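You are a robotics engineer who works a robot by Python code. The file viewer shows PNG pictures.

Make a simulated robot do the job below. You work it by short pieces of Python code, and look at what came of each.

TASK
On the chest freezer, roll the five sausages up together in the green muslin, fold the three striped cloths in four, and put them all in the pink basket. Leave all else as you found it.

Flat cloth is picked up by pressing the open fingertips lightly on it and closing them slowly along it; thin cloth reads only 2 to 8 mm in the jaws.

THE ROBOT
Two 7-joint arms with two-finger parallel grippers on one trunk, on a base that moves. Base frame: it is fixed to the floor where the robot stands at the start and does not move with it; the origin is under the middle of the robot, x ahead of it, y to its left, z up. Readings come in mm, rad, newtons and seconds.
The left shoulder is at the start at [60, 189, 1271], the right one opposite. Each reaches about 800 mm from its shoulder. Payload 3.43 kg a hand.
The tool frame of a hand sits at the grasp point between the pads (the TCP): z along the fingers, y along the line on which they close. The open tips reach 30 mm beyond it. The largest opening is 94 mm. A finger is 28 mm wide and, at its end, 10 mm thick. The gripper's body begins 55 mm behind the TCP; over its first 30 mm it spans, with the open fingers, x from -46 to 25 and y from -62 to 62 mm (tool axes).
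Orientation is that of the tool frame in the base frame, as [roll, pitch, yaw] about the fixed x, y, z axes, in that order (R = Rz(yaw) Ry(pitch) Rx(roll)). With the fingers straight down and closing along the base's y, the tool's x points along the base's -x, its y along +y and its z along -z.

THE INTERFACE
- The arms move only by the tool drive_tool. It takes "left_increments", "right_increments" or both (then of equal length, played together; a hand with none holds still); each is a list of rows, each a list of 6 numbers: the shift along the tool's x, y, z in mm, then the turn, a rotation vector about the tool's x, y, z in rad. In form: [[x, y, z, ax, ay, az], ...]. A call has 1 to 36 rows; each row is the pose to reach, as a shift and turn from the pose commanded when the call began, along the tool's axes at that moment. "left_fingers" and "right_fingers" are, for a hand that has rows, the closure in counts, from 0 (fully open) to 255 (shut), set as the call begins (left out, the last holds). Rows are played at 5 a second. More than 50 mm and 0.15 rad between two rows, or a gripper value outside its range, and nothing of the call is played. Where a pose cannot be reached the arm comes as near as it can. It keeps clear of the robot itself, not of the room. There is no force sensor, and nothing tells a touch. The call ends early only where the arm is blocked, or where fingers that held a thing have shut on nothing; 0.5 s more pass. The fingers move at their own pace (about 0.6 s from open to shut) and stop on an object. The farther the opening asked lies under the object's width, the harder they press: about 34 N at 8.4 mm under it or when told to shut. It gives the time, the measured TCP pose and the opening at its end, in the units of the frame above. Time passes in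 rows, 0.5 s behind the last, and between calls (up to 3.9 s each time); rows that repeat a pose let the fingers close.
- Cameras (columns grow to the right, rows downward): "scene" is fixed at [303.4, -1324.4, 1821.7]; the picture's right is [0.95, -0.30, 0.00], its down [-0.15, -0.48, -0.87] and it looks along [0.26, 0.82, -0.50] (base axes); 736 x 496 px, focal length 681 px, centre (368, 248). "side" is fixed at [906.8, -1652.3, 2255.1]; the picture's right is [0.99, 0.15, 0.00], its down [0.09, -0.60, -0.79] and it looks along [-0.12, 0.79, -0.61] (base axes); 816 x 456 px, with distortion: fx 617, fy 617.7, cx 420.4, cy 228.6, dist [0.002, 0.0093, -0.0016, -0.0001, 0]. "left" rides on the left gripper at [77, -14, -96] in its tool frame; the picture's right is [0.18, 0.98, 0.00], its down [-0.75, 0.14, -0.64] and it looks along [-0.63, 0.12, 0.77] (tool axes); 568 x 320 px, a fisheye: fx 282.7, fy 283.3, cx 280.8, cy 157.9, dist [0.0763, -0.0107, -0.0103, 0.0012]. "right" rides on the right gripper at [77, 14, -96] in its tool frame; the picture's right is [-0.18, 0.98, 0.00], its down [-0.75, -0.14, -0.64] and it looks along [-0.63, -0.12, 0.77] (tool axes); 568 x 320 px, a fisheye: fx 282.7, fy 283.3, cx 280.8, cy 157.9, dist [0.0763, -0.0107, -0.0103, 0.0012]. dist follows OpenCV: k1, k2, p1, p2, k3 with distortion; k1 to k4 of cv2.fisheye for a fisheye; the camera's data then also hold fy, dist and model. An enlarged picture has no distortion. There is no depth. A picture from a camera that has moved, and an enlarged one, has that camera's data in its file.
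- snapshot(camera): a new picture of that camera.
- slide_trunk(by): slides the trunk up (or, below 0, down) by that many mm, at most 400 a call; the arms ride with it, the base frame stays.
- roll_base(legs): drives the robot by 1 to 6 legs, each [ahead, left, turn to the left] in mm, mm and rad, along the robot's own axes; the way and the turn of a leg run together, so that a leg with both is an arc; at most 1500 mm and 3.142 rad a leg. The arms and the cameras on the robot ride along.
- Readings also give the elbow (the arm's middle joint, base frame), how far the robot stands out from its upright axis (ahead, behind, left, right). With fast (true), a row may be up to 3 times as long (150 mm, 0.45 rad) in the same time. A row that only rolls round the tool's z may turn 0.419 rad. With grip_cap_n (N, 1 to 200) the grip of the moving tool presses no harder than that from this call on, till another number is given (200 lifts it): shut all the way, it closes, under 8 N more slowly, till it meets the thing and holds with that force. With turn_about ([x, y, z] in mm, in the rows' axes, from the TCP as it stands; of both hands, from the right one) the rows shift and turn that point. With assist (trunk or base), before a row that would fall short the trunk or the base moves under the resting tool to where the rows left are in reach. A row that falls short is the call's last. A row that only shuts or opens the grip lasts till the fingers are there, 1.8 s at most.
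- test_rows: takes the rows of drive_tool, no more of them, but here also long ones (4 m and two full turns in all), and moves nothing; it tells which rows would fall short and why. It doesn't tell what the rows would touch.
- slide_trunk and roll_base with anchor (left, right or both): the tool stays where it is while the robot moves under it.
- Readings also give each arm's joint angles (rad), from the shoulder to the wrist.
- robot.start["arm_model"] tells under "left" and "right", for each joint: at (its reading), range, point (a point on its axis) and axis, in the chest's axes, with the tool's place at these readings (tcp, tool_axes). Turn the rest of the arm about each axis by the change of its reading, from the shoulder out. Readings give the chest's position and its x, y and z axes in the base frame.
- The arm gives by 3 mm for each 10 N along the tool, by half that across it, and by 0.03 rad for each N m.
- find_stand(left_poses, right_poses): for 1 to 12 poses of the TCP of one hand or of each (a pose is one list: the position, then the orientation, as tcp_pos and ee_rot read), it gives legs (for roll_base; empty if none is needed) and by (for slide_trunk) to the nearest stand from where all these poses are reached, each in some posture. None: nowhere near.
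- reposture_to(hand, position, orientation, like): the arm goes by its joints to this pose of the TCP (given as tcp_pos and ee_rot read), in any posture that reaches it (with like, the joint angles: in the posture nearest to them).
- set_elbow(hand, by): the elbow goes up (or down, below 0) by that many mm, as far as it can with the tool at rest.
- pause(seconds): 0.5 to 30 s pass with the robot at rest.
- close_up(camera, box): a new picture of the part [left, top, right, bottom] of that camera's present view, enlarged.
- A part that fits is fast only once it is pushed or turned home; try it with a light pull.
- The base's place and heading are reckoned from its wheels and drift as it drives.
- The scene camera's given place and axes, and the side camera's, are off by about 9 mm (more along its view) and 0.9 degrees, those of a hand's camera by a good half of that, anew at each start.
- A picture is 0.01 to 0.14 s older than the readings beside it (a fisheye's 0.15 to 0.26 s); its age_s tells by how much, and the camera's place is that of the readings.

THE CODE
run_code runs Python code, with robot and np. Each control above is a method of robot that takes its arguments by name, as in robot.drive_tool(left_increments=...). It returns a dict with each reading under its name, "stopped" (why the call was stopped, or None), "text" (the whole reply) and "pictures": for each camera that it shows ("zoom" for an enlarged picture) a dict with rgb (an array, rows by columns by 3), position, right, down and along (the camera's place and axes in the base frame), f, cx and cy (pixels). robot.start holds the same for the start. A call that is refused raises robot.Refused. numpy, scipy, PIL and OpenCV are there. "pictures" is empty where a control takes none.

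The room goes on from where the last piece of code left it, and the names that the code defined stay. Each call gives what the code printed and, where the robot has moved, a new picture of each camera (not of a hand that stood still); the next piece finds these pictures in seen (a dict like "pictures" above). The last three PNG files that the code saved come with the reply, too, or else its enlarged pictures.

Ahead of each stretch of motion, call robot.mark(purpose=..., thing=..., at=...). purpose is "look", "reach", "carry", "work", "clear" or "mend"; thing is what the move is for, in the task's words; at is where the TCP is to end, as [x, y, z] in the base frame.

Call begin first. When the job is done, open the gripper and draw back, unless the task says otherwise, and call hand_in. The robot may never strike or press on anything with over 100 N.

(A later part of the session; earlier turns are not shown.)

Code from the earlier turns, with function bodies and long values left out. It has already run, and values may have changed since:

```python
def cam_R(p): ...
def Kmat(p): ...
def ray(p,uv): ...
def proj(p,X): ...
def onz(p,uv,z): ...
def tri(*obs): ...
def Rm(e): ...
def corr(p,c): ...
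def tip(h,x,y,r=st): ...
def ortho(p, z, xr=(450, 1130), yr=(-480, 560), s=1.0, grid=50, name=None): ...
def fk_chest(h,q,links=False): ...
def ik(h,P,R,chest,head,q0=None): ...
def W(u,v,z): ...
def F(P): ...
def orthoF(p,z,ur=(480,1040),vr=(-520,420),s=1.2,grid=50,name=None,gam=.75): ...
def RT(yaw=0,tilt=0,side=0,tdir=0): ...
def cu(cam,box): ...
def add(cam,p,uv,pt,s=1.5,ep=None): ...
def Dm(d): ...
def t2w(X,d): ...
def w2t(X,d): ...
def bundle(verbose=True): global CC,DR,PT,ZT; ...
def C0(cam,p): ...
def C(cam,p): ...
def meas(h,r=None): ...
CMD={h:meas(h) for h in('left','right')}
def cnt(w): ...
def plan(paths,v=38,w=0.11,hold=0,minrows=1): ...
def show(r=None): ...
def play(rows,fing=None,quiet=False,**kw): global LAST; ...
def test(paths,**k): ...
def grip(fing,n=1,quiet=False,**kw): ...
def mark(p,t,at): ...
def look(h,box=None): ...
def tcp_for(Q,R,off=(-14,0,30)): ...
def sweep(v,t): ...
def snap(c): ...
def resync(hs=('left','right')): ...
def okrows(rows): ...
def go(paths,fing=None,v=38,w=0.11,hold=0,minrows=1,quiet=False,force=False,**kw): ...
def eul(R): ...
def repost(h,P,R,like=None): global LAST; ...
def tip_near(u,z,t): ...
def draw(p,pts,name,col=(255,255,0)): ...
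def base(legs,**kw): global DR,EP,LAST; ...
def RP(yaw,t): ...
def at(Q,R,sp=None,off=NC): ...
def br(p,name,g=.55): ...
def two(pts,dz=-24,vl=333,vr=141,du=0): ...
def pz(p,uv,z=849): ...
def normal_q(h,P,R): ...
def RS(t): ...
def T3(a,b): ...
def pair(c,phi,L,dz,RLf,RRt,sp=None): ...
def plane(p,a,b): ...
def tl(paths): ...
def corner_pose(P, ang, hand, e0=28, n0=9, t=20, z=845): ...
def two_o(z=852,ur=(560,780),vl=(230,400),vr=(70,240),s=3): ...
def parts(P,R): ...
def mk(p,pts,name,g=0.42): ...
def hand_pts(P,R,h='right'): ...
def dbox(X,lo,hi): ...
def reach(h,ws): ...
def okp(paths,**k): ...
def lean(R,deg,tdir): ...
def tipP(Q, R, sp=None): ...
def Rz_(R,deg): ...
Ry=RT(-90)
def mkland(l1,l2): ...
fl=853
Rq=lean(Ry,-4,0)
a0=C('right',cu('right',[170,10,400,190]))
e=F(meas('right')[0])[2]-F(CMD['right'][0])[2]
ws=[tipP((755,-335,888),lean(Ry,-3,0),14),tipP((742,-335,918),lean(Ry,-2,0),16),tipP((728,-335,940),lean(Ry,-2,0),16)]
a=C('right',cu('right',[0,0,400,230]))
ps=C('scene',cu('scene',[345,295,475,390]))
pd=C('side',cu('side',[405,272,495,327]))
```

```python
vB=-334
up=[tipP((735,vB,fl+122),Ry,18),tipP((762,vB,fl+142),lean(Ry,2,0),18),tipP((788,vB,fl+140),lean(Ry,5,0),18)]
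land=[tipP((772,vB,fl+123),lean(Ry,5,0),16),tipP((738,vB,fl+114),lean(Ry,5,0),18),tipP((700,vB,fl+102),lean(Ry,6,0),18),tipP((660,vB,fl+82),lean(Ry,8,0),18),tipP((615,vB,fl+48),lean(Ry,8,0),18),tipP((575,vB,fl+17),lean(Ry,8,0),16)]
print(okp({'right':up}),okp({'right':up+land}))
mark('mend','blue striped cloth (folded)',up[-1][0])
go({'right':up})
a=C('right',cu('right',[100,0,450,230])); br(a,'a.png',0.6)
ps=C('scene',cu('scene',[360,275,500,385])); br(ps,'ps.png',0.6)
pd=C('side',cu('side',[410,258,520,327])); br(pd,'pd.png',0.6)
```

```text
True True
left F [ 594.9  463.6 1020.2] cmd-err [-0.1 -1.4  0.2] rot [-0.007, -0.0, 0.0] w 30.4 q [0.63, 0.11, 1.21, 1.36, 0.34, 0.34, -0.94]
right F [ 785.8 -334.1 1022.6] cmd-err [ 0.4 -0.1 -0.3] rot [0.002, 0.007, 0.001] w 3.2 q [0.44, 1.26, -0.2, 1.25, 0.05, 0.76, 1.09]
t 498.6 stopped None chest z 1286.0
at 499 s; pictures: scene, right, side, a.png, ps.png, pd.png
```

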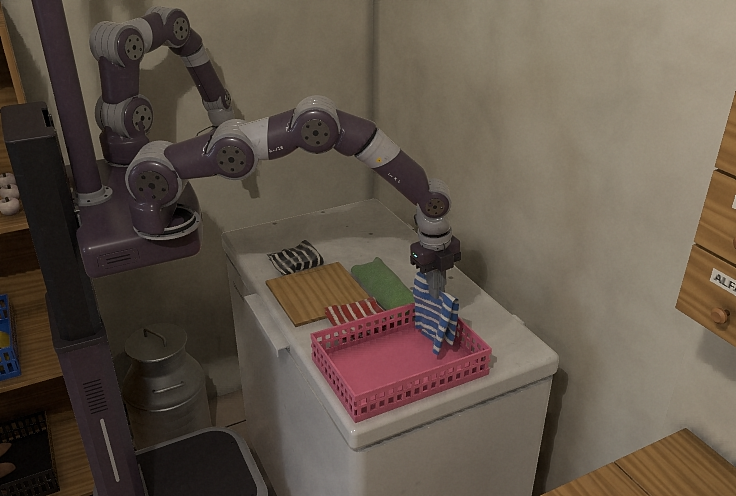

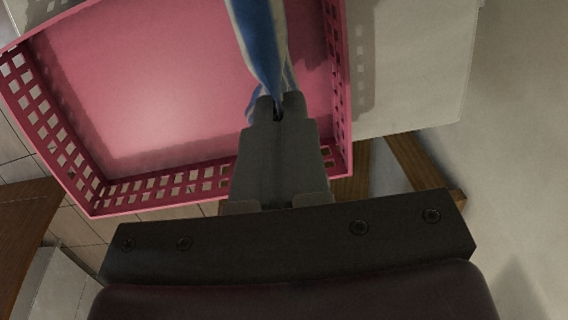

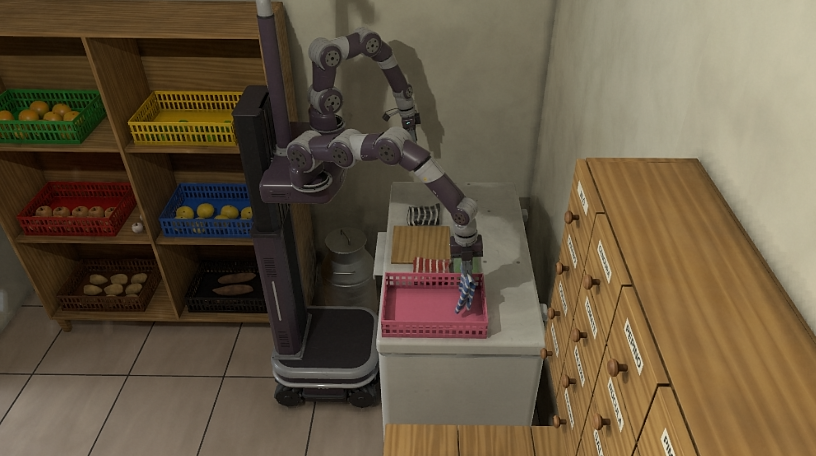

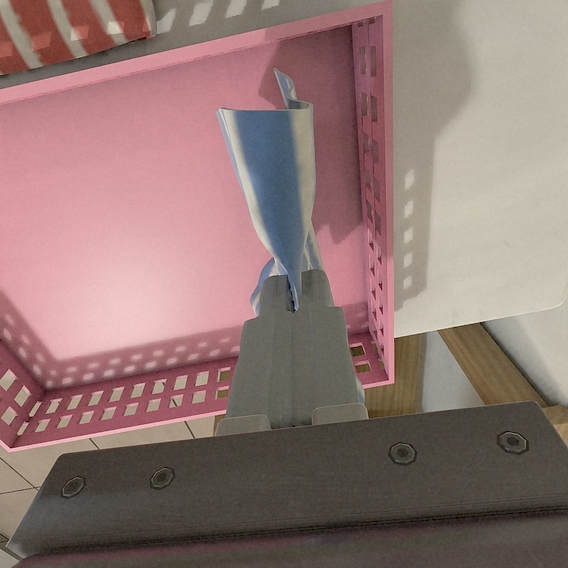

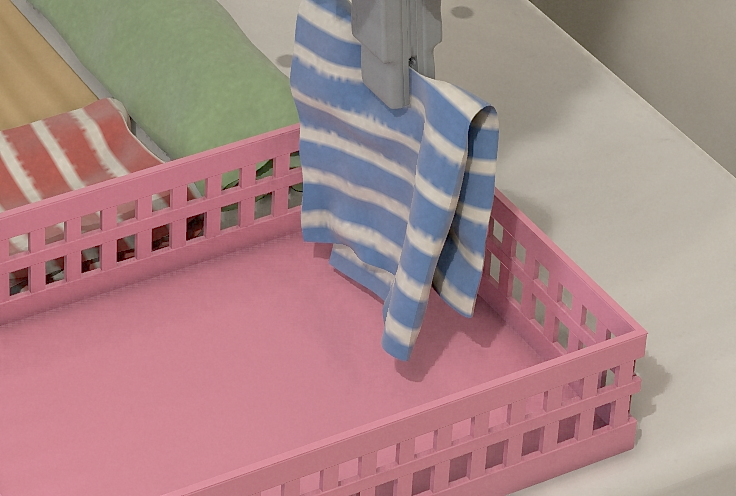

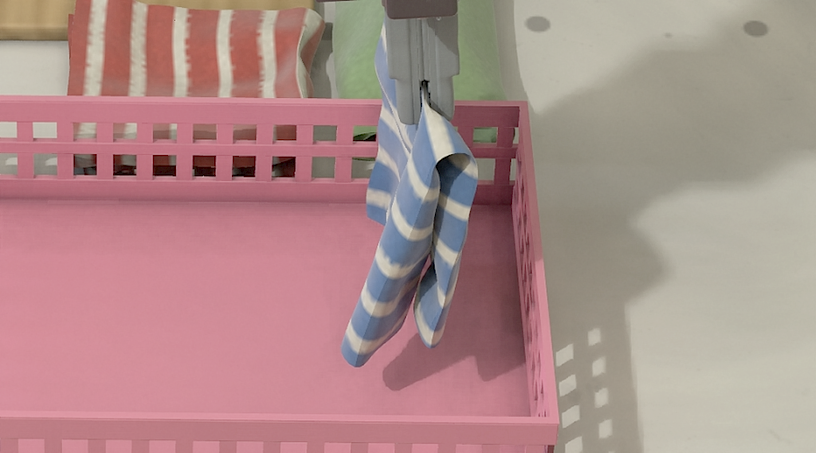

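```python
for n,a_,b_ in [('long far corner',(402,360),(356,366)),('long near corner',(303,240),(367,217)),('short far corner',(470,317),(431,347))]:
    print(n,T3((ps,a_),(pd,b_)))
print(F(CMD['right'][0]+30*CMD['right'][1][:,2]))
```

```text
long far corner (array([ 752.6, -398.2,  882.8]), [0.3, 0.3])
long near corner (array([ 761.7, -290.2,  877.4]), [0.4, 0.4])
short far corner (array([ 787. , -402. ,  899.3]), [0.0, 0.0])
[ 788. -334.  993.]
at 499 s; pictures: none, as the robot has not moved
```

```python
land=[tipP((775,vB,fl+119),lean(Ry,5,0),16),tipP((745,vB,fl+108),lean(Ry,4,0),18),tipP((705,vB,fl+100),lean(Ry,4,0),18),tipP((668,vB,fl+86),lean(Ry,6,0),18),tipP((630,vB,fl+60),lean(Ry,8,0),18),tipP((598,vB,fl+33),lean(Ry,8,0),18),tipP((574,vB,fl+17),lean(Ry,8,0),14)]
print(okp({'right':land}))
mark('carry','blue striped cloth (folded)',land[-1][0])
go({'right':land})
a=C('right',cu('right',[150,0,568,230])); br(a,'a.png',0.6)
ps=C('scene',cu('scene',[305,315,445,415])); br(ps,'ps.png',0.6)
pd=C('side',cu('side',[378,277,468,337])); br(pd,'pd.png',0.6)
```

```text
True
left F [ 594.9  463.6 1020. ] cmd-err [-0.1 -1.4 -0. ] rot [-0.007, -0.0, 0.0] w 30.4 q [0.63, 0.12, 1.2, 1.36, 0.33, 0.34, -0.93]
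right F [ 570.1 -333.7  899.6] cmd-err [ 0.3  0.3 -0.1] rot [0.002, 0.005, 0.0] w 3.2 q [0.73, 0.73, 0.86, 1.39, 1.02, 0.11, -0.18]
t 503.1 stopped None chest z 1285.9
at 503 s; pictures: scene, right, side, a.png, ps.png, pd.png
```

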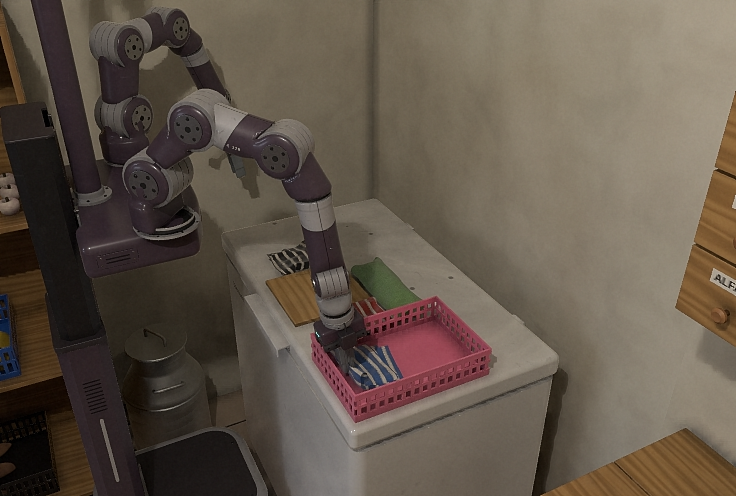

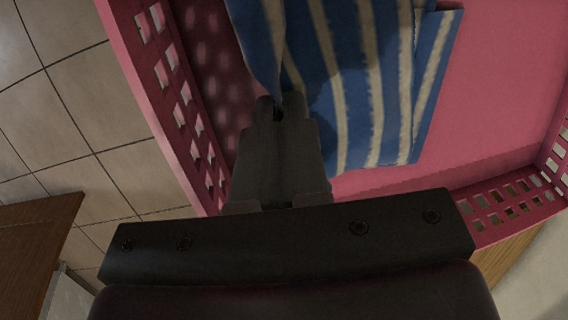

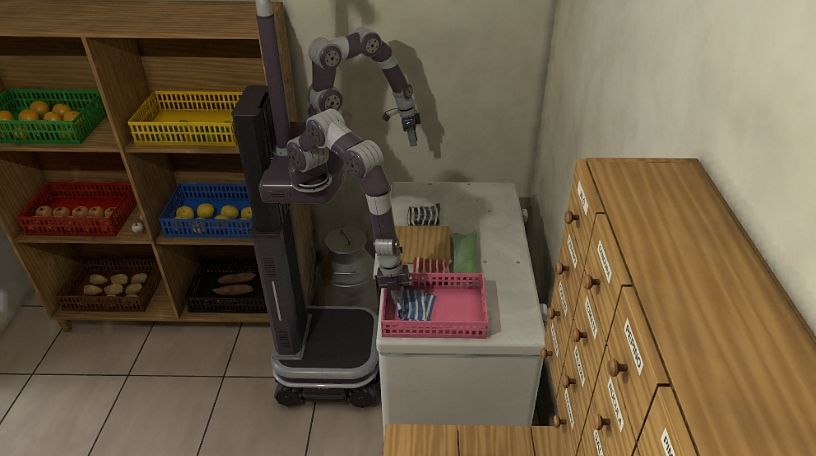

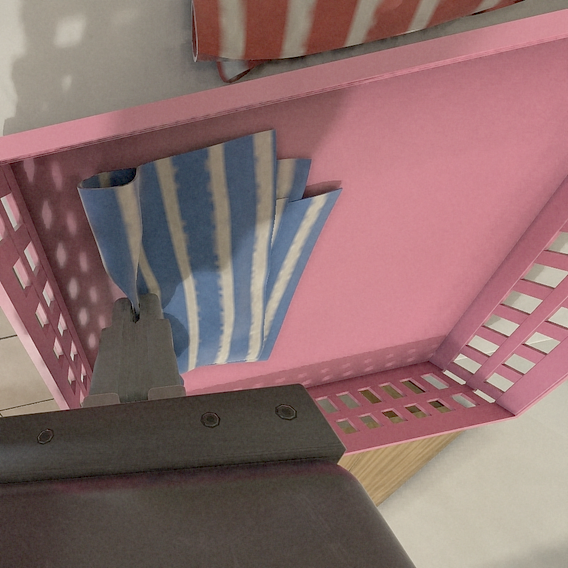

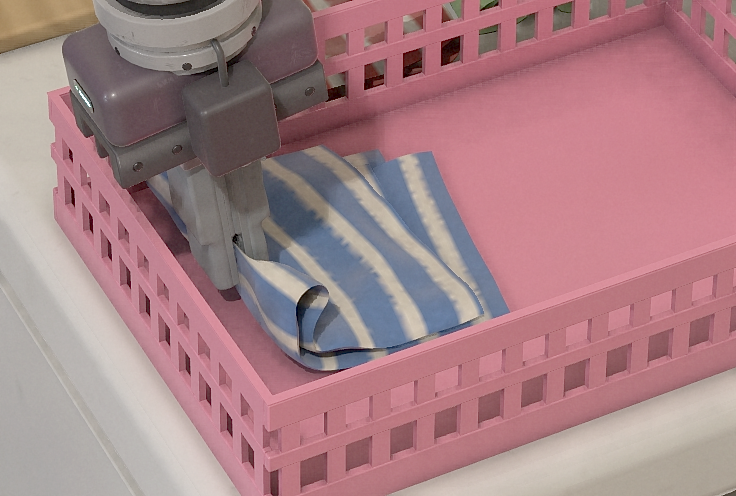

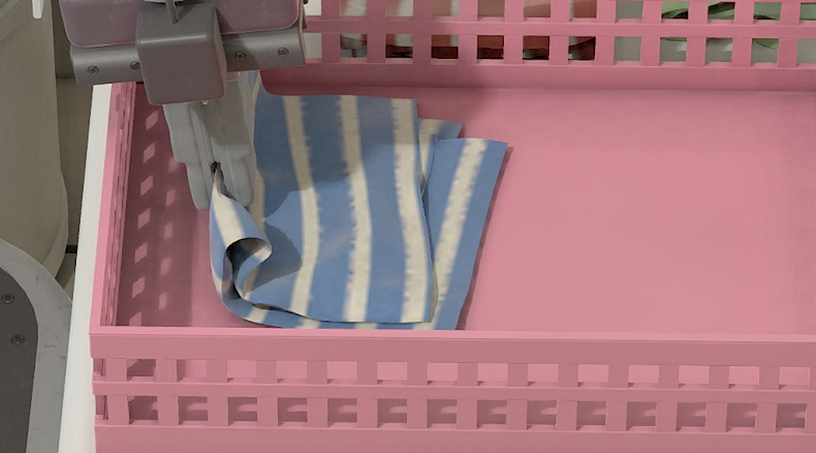

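```python
Rq=lean(Ry,8,0)
ws=[tipP((572,vB,fl+22),Rq,4),tipP((574,vB,fl+50),lean(Ry,5,0),12),tipP((590,vB+10,fl+100),lean(Ry,2,0),26)]
print(okp({'right':ws}))
mark('clear','blue striped cloth (folded)',ws[-1][0])
go({'right':ws},fing={'right':22})
a=C('right',cu('right',[150,0,568,230])); br(a,'a.png',0.6)
ps=C('scene',cu('scene',[305,315,445,415])); br(ps,'ps.png',0.6)
pd=C('side',cu('side',[378,277,468,337])); br(pd,'pd.png',0.6)
```

```text
True
left F [ 594.5  463.2 1020.3] cmd-err [-0.5 -1.8  0.3] rot [-0.007, -0.0, 0.0] w 30.4 q [0.63, 0.12, 1.2, 1.36, 0.33, 0.34, -0.93]
right F [ 588.7 -324.5  982.6] cmd-err [-0.2 -0.5 -0.4] rot [0.0, -0.002, 0.0] w 22.4 q [0.64, 1.0, -0.12, 2.07, 0.14, 0.16, 0.8]
t 505.0 stopped None chest z 1285.9
at 505 s; pictures: scene, right, side, a.png, ps.png, pd.png
```

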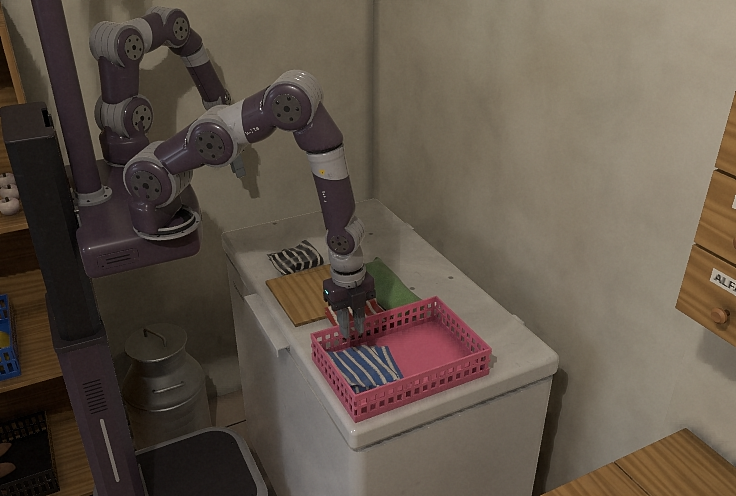

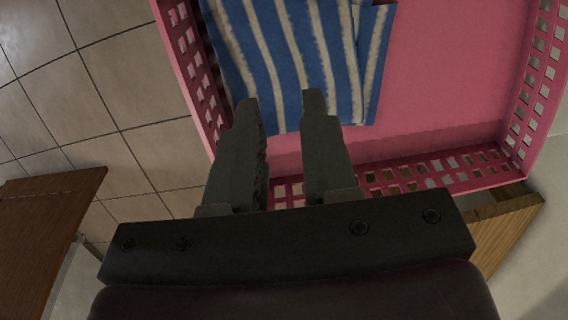

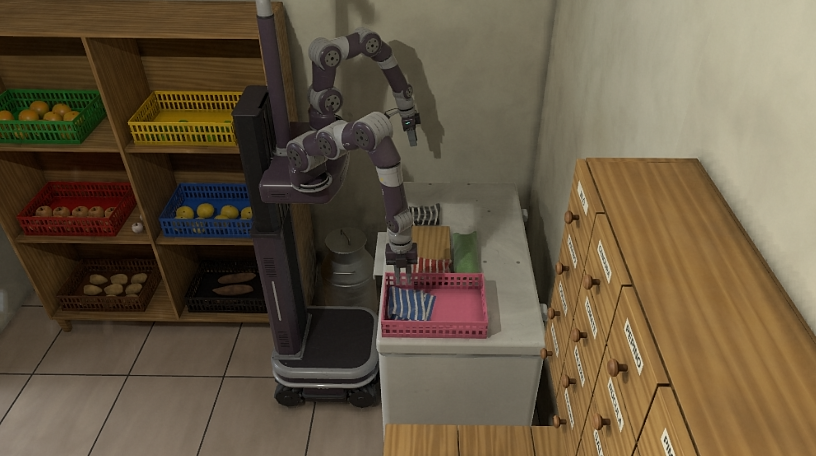

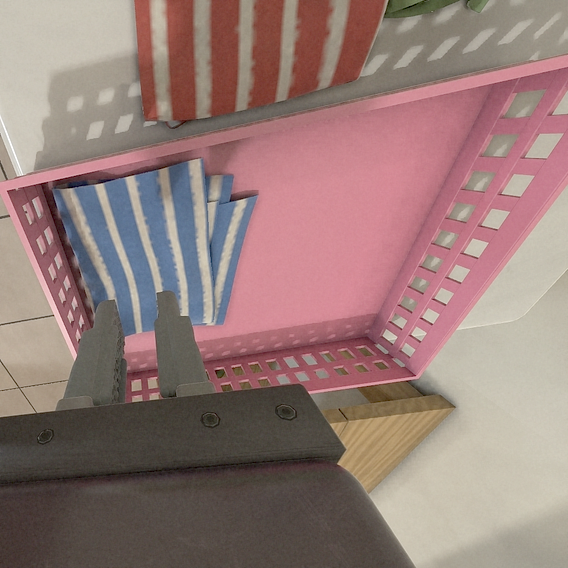

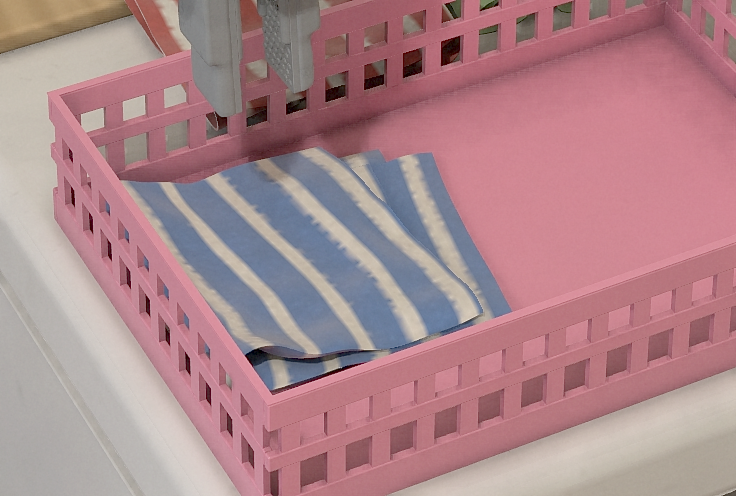

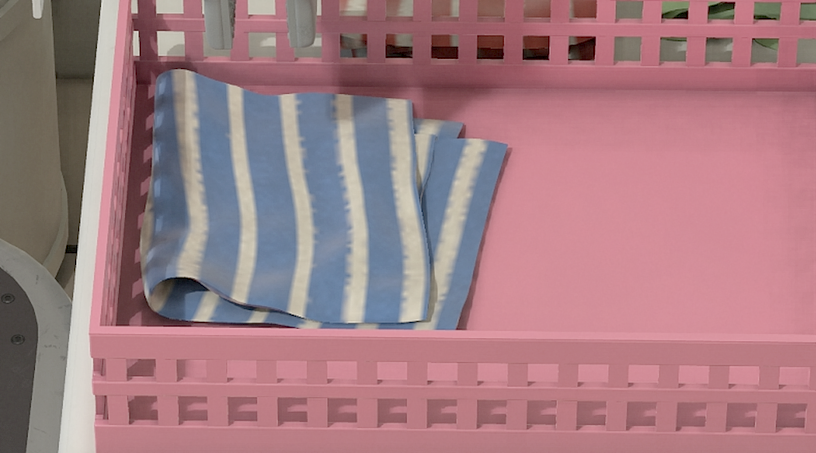

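```python
for n,a_,b_ in [('top near corner',(316,148),(411,100)),('bottom near corner',(382,151),(462,123)),('inner near corner',(432,153),(508,143)),('top far corner',(482,316),(431,321))]:
    print(n,T3((ps,a_),(pd,b_)))
orthoF(pd,857,ur=(520,720),vr=(-420,-240),s=4,grid=20,name='o2.png',gam=0.7)
ps=C('scene',cu('scene',[320,280,420,345])); br(ps,'ps.png',0.6)
pd=C('side',cu('side',[405,248,475,290])); br(pd,'pd.png',0.6)
```

```text
top near corner (array([ 646.9, -259.7,  850. ]), [0.2, 0.2])
bottom near corner (array([ 669.2, -281.3,  856.2]), [0.7, 0.7])
inner near corner (array([ 689.1, -292.3,  855.4]), [0.4, 0.4])
top far corner (array([ 656.6, -397.5,  854.4]), [0.3, 0.3])
at 505 s; pictures: o2.png, ps.png, pd.png
```

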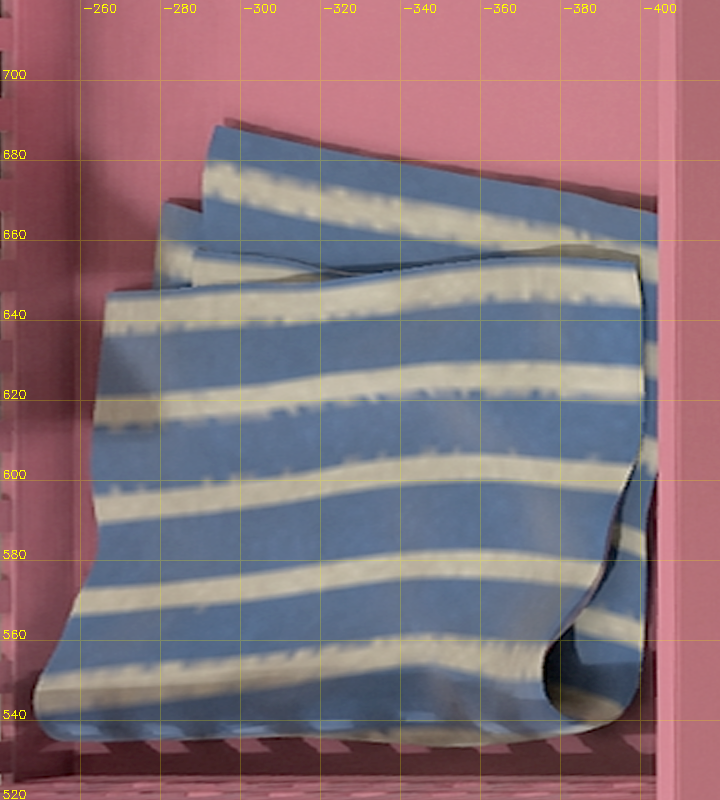

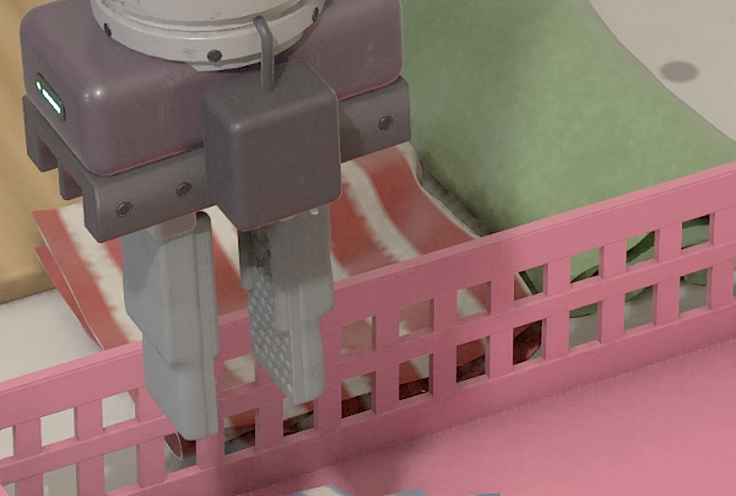

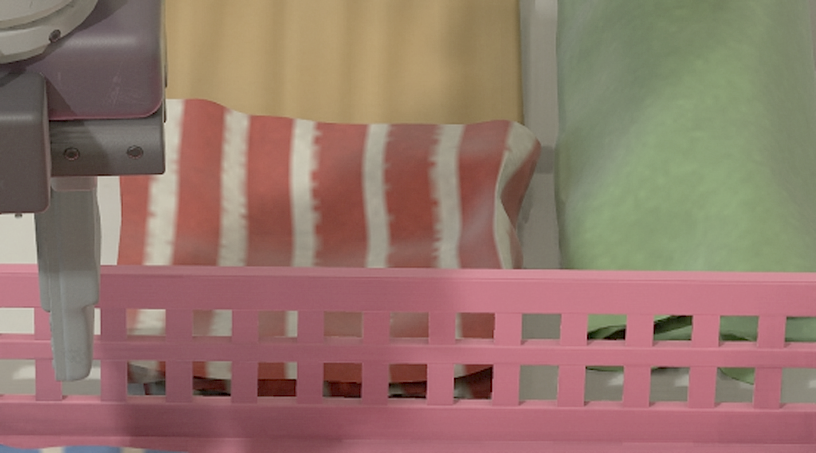

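```python
Rr=lean(Ry,-3,0)
ws=[tipP((660,-240,958),Ry,34),tipP((712,-182,925),Rr,30),tipP((722,-178,903),Rr,18)]
print(okp({'right':ws}))
mark('reach','red striped cloth (folded)',(724,-178,885))
go({'right':ws},fing={'right':33})
pr=snap('right')
orthoF(pr,860,ur=(590,800),vr=(-260,-90),s=4,grid=20,name='o1.png',gam=0.7)
a=C('right',cu('right',[0,0,400,230])); br(a,'a.png',0.6)
pd=C('side',cu('side',[405,243,480,290])); br(pd,'pd.png',0.6)
```

```text
True
left F [ 594.8  464.  1020.2] cmd-err [-0.2 -1.   0.2] rot [-0.007, -0.0, 0.0] w 30.4 q [0.63, 0.11, 1.21, 1.36, 0.34, 0.34, -0.94]
right F [ 724.  -177.4  932.3] cmd-err [ 0.4  0.6 -0.7] rot [0.002, -0.002, -0.002] w 33.3 q [0.16, 1.27, -0.16, 1.62, -0.01, 0.46, 1.42]
t 507.2 stopped None chest z 1285.9
at 507 s; pictures: scene, right, side, o1.png, a.png, pd.png
```

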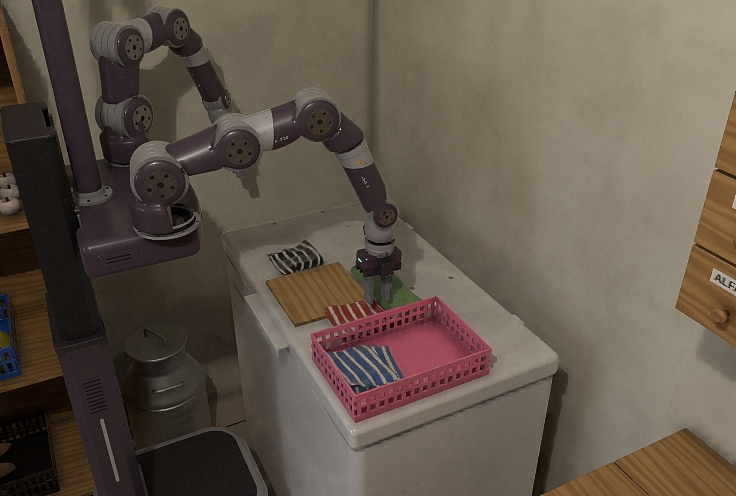

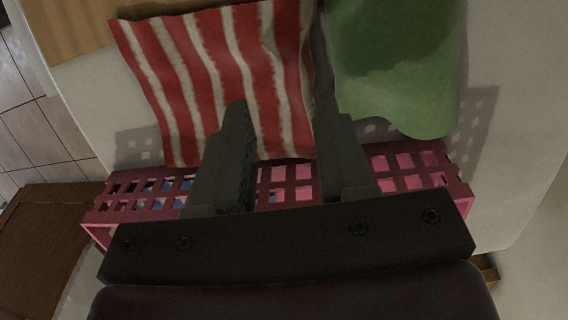

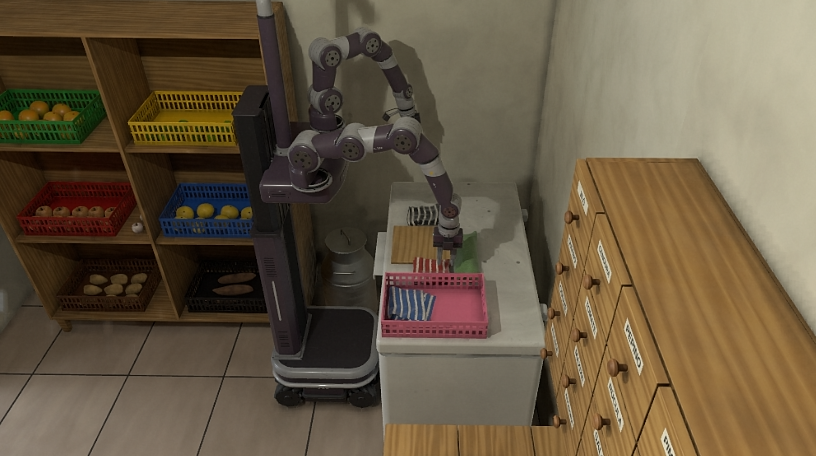

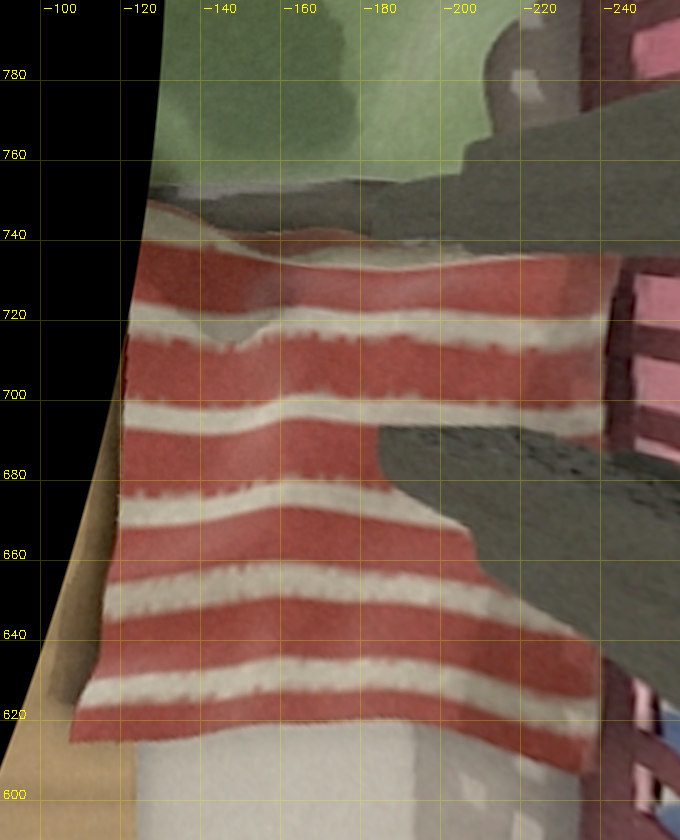

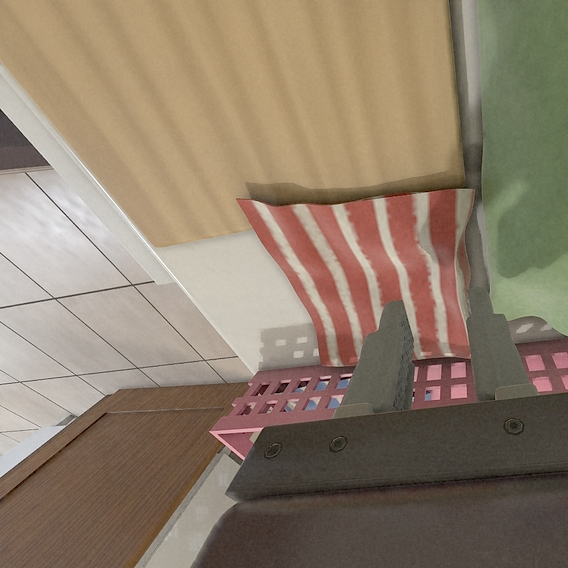

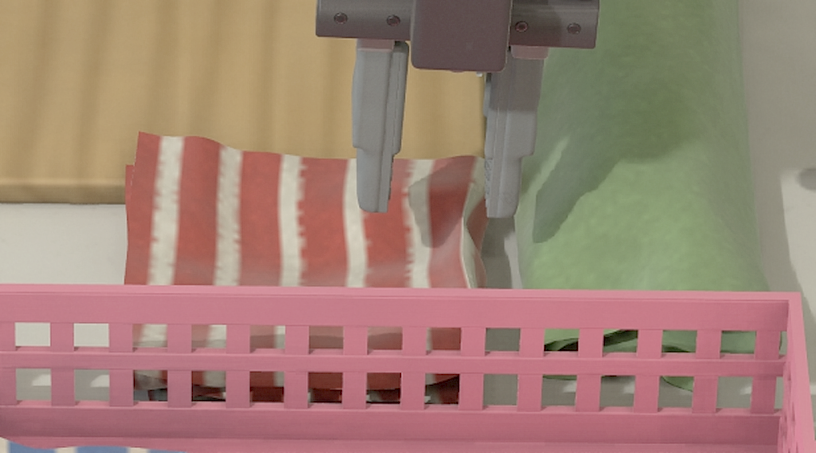

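```python
mark('reach','red striped cloth (folded)',(728,-178,880))
go({'right':[tipP((726.5,-178,872),Rr,14),tipP((726.5,-178,849),Rr,8)]})
e=F(meas('right')[0])[2]-F(CMD['right'][0])[2]; print('press',e)
a=C('right',cu('right',[170,10,400,190])); br(a,'a.png',0.6)
```

```text
left F [ 594.3  464.3 1019.9] cmd-err [-0.7 -0.7 -0.1] rot [-0.008, -0.0, -0.0] w 30.4 q [0.63, 0.11, 1.21, 1.36, 0.34, 0.34, -0.94]
right F [ 727.9 -177.6  880.6] cmd-err [-0.2  0.4  1.6] rot [0.002, -0.004, -0.002] w 33.3 q [0.16, 1.42, -0.14, 1.47, -0.01, 0.44, 1.43]
t 508.9 stopped None chest z 1286.0
press 1.6411139573627906
at 509 s; pictures: scene, right, side, a.png
```

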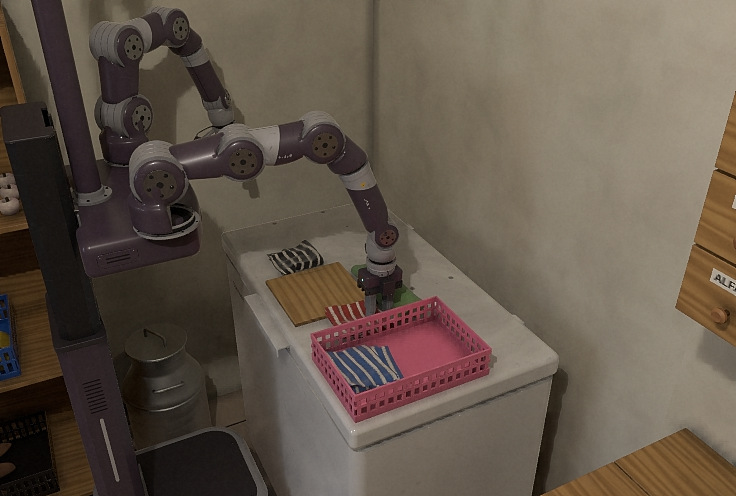

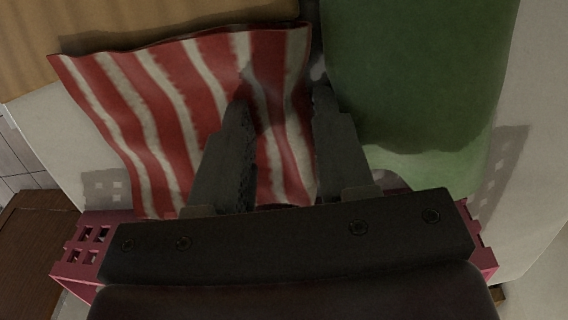

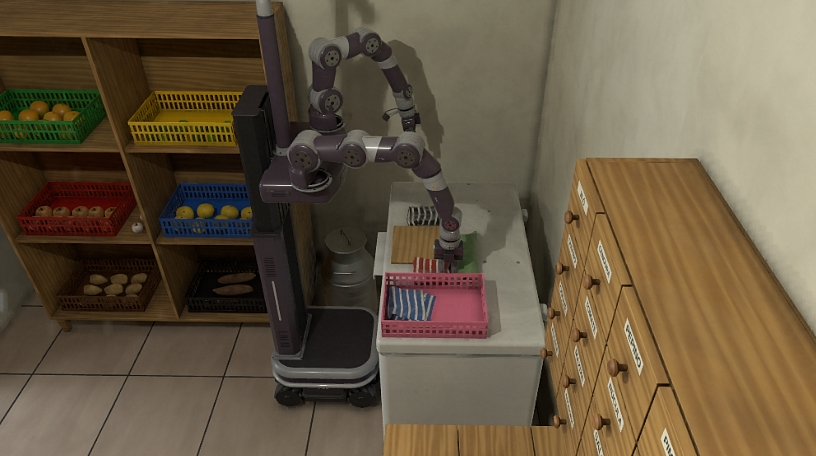

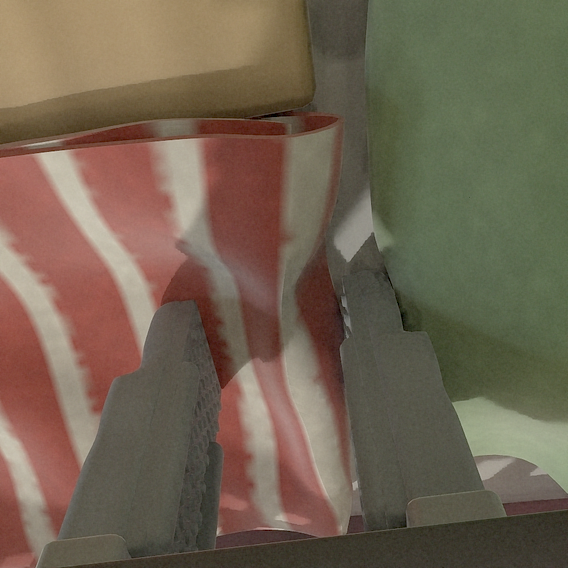

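```python
go({'right':[tipP((726,-178,847.6),Rr,3)]},fing={'right':0},grip_cap_n=22,hold=4)
a0=C('right',cu('right',[170,10,400,190])); br(a0,'a0.png',0.6)
w_=meas('right'); 
mark('carry','red striped cloth (folded)',(720,-178,920))
go({'right':[tipP((726,-178,851.5),Rr,3)]},fing={'right':0},grip_cap_n=32,hold=1)
go({'right':[tipP((717,-177,892),Rr,14)]})
a=C('right',cu('right',[50,0,420,200])); br(a,'a.png',0.6)
pd=C('side',cu('side',[405,243,480,290])); br(pd,'pd.png',0.6)
```

```text
left F [ 594.5  464.3 1019.9] cmd-err [-0.5 -0.7 -0.1] rot [-0.008, -0.0, -0.0] w 30.4 q [0.63, 0.12, 1.2, 1.36, 0.34, 0.34, -0.93]
right F [ 728.3 -177.7  881.1] cmd-err [0.7 0.3 3.5] rot [-0.0, 0.0, 0.0] w 3.8 q [0.16, 1.42, -0.14, 1.47, -0.02, 0.45, 1.43]
t 511.5 stopped None chest z 1285.9
left F [ 594.6  464.1 1020. ] cmd-err [-0.4 -0.9 -0. ] rot [-0.008, -0.0, -0.0] w 30.4 q [0.63, 0.11, 1.21, 1.36, 0.34, 0.34, -0.94]
right F [ 727.8 -177.5  881.6] cmd-err [0.3 0.5 0.1] rot [0.002, 0.002, 0.0] w 3.8 q [0.16, 1.42, -0.14, 1.47, -0.02, 0.44, 1.43]
t 512.4 stopped None chest z 1285.7
left F [ 594.8  464.  1019.9] cmd-err [-0.2 -1.  -0.1] rot [-0.008, -0.0, -0.0] w 30.4 q [0.63, 0.11, 1.21, 1.36, 0.34, 0.34, -0.94]
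right F [ 718.6 -176.6  921.7] cmd-err [-0.   0.4 -0.3] rot [0.002, 0.002, 0.0] w 3.8 q [0.16, 1.28, -0.13, 1.6, -0.02, 0.44, 1.43]
t 513.8 stopped None chest z 1285.8
at 514 s; pictures: scene, right, side, a0.png, a.png, pd.png
```

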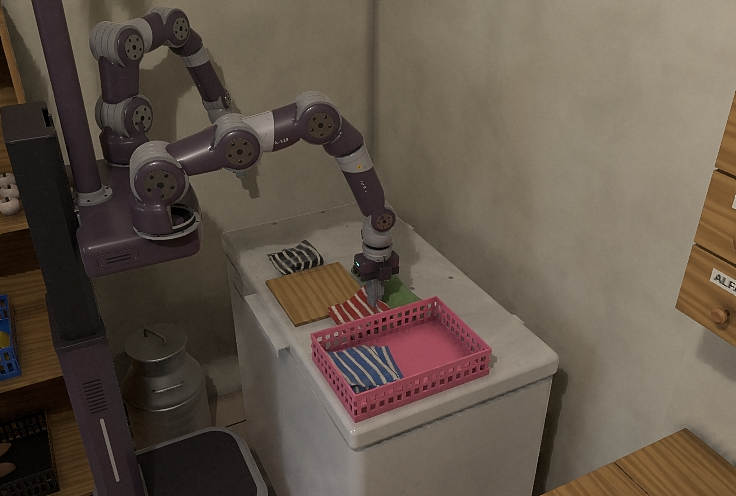

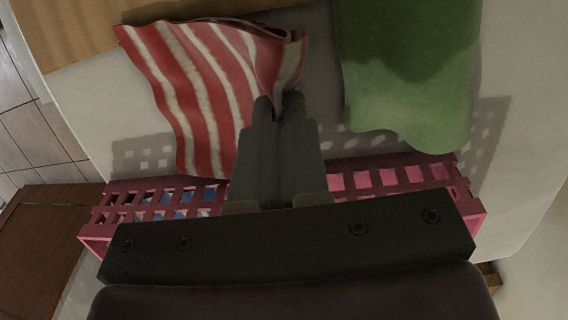

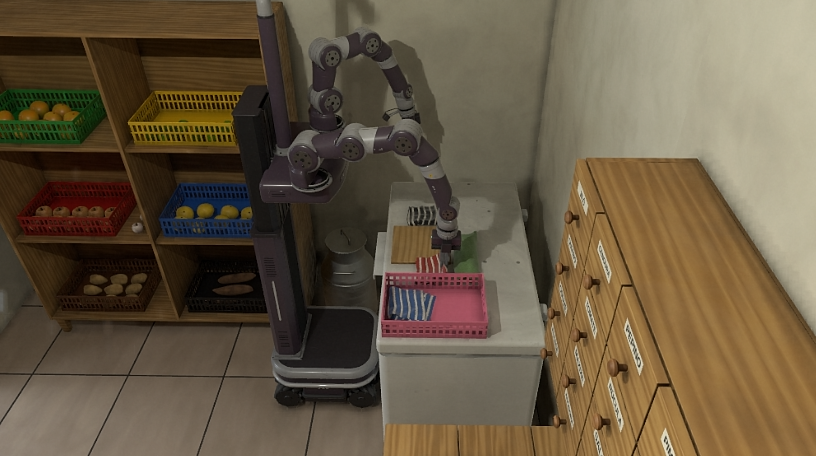

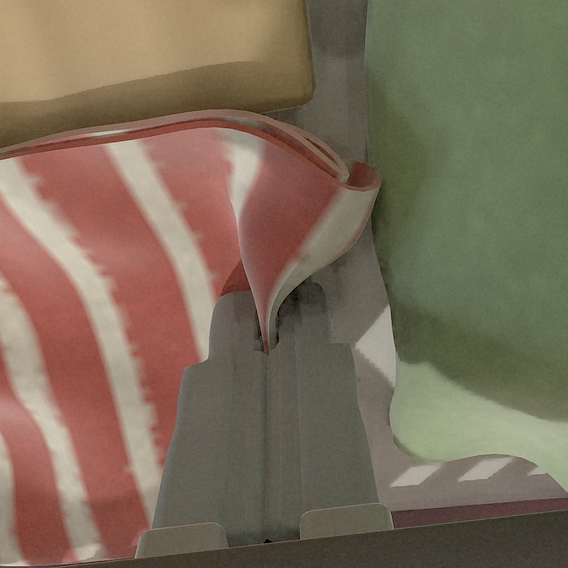

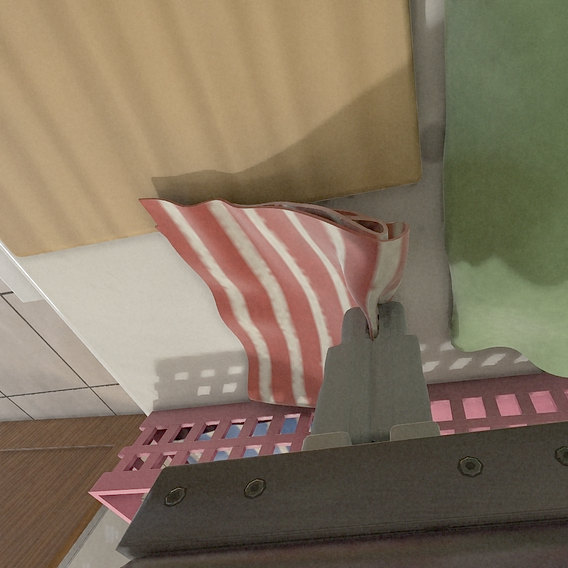

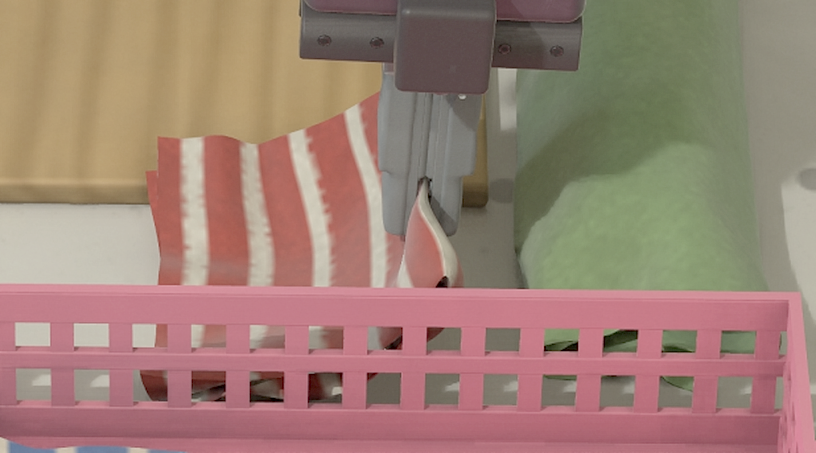

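```python
ws=[tipP((692,-172,950),Ry,20),tipP((680,-172,1010),Ry,24),tipP((668,-205,1062),Ry,28),tipP((645,-300,1066),Ry,30),tipP((640,-330,1050),Ry,22)]
print(okp({'right':ws}))
mark('carry','red striped cloth (folded)',ws[-1][0])
go({'right':ws})
a=C('right',cu('right',[100,0,450,230])); br(a,'a.png',0.6)
ps=C('scene',cu('scene',[310,265,460,385])); br(ps,'ps.png',0.6)
pd=C('side',cu('side',[375,248,485,322])); br(pd,'pd.png',0.6)
```

```text
True
left F [ 594.6  463.1 1020.3] cmd-err [-0.4 -1.9  0.3] rot [-0.007, -0.0, 0.0] w 30.4 q [0.63, 0.11, 1.2, 1.36, 0.34, 0.34, -0.93]
right F [ 639.6 -330.9 1078.9] cmd-err [-0.4 -0.9 -1.1] rot [0.004, 0.002, 0.0] w 3.8 q [0.57, 0.81, -0.12, 1.89, 0.0, 0.56, 1.0]
t 517.2 stopped None chest z 1286.1
at 517 s; pictures: scene, right, side, a.png, ps.png, pd.png
```

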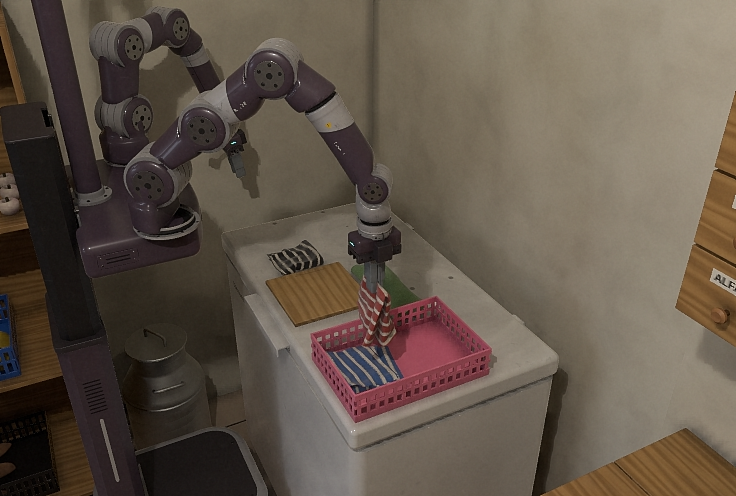

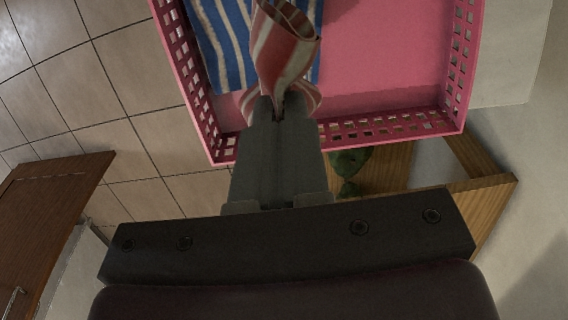

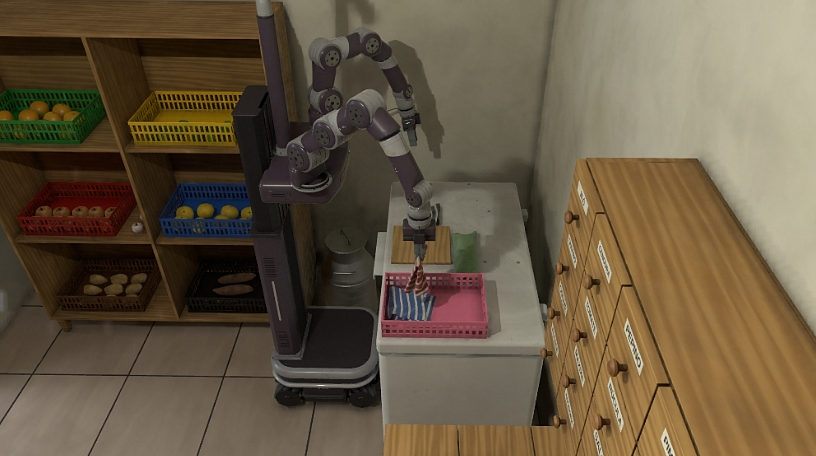

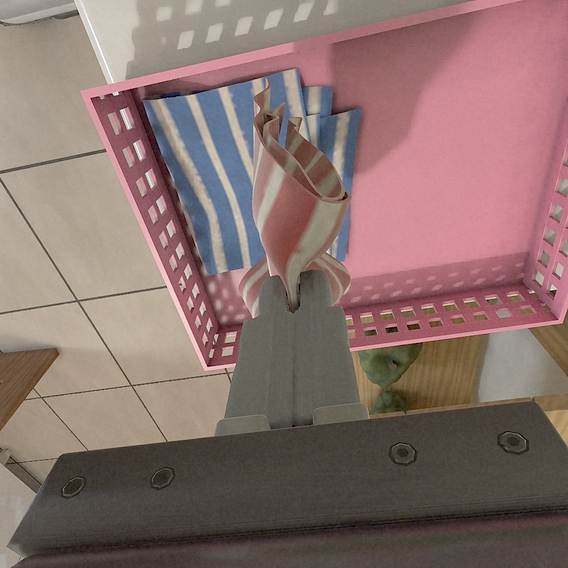

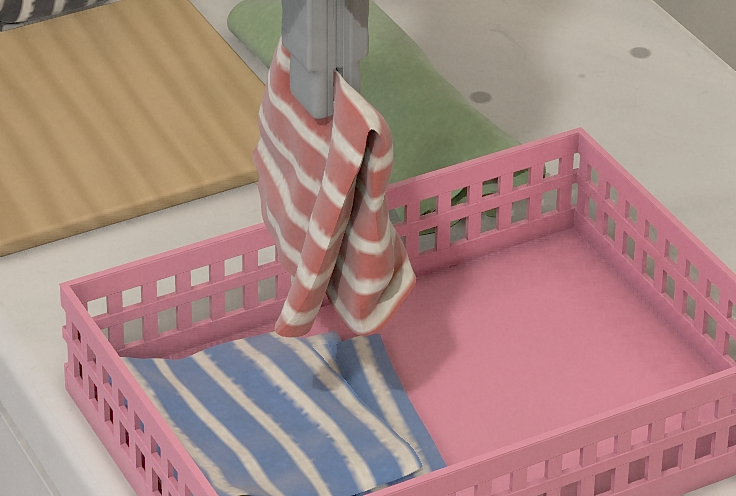

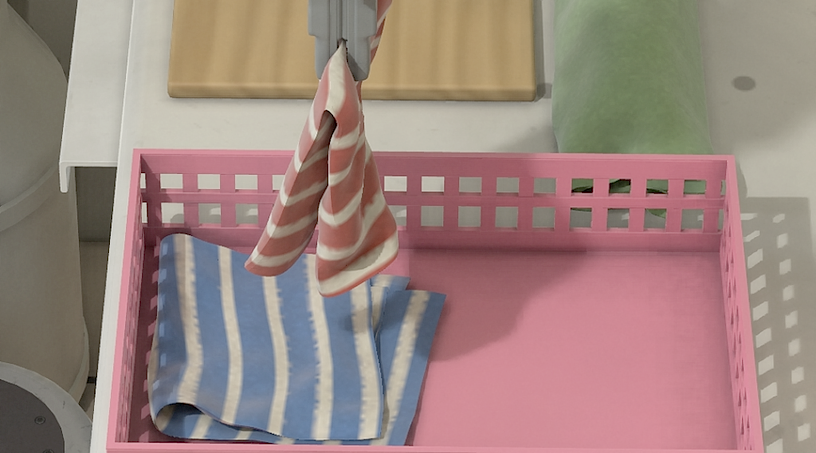

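```python
ps2=C('scene',cu('scene',[345,275,415,355])); br(ps2,'ps2.png',0.6)
pd2=C('side',cu('side',[390,252,450,302])); br(pd2,'pd2.png',0.6)
for n,a_,b_ in [('top half far corner',(277,332),(246,266)),('top half far corner b',(300,337),(272,275)),('bottom far corner',(360,335),(324,295)),('bottom bulge',(414,283),(397,252)),('spine far',(372,130),(330,112))]:
    print(n,T3((ps,a_),(pd,b_)))
print(F(CMD['right'][0]+30*CMD['right'][1][:,2]))
a=C('right',cu('right',[220,0,340,120])); br(a,'a.png',0.6)
```

```text
top half far corner (array([ 587.2, -372.7,  950.6]), [0.1, 0.1])
top half far corner b (array([ 600.1, -371.7,  942.8]), [0.5, 0.5])
bottom far corner (array([ 626.4, -385.7,  943.7]), [0.1, 0.1])
bottom bulge (array([ 662.8, -372.2,  957. ]), [2.6, 2.6])
spine far (array([ 629.9, -388.1, 1066.6]), [0.1, 0.1])
[ 640. -330. 1050.]
at 517 s; pictures: ps2.png, pd2.png, a.png
```

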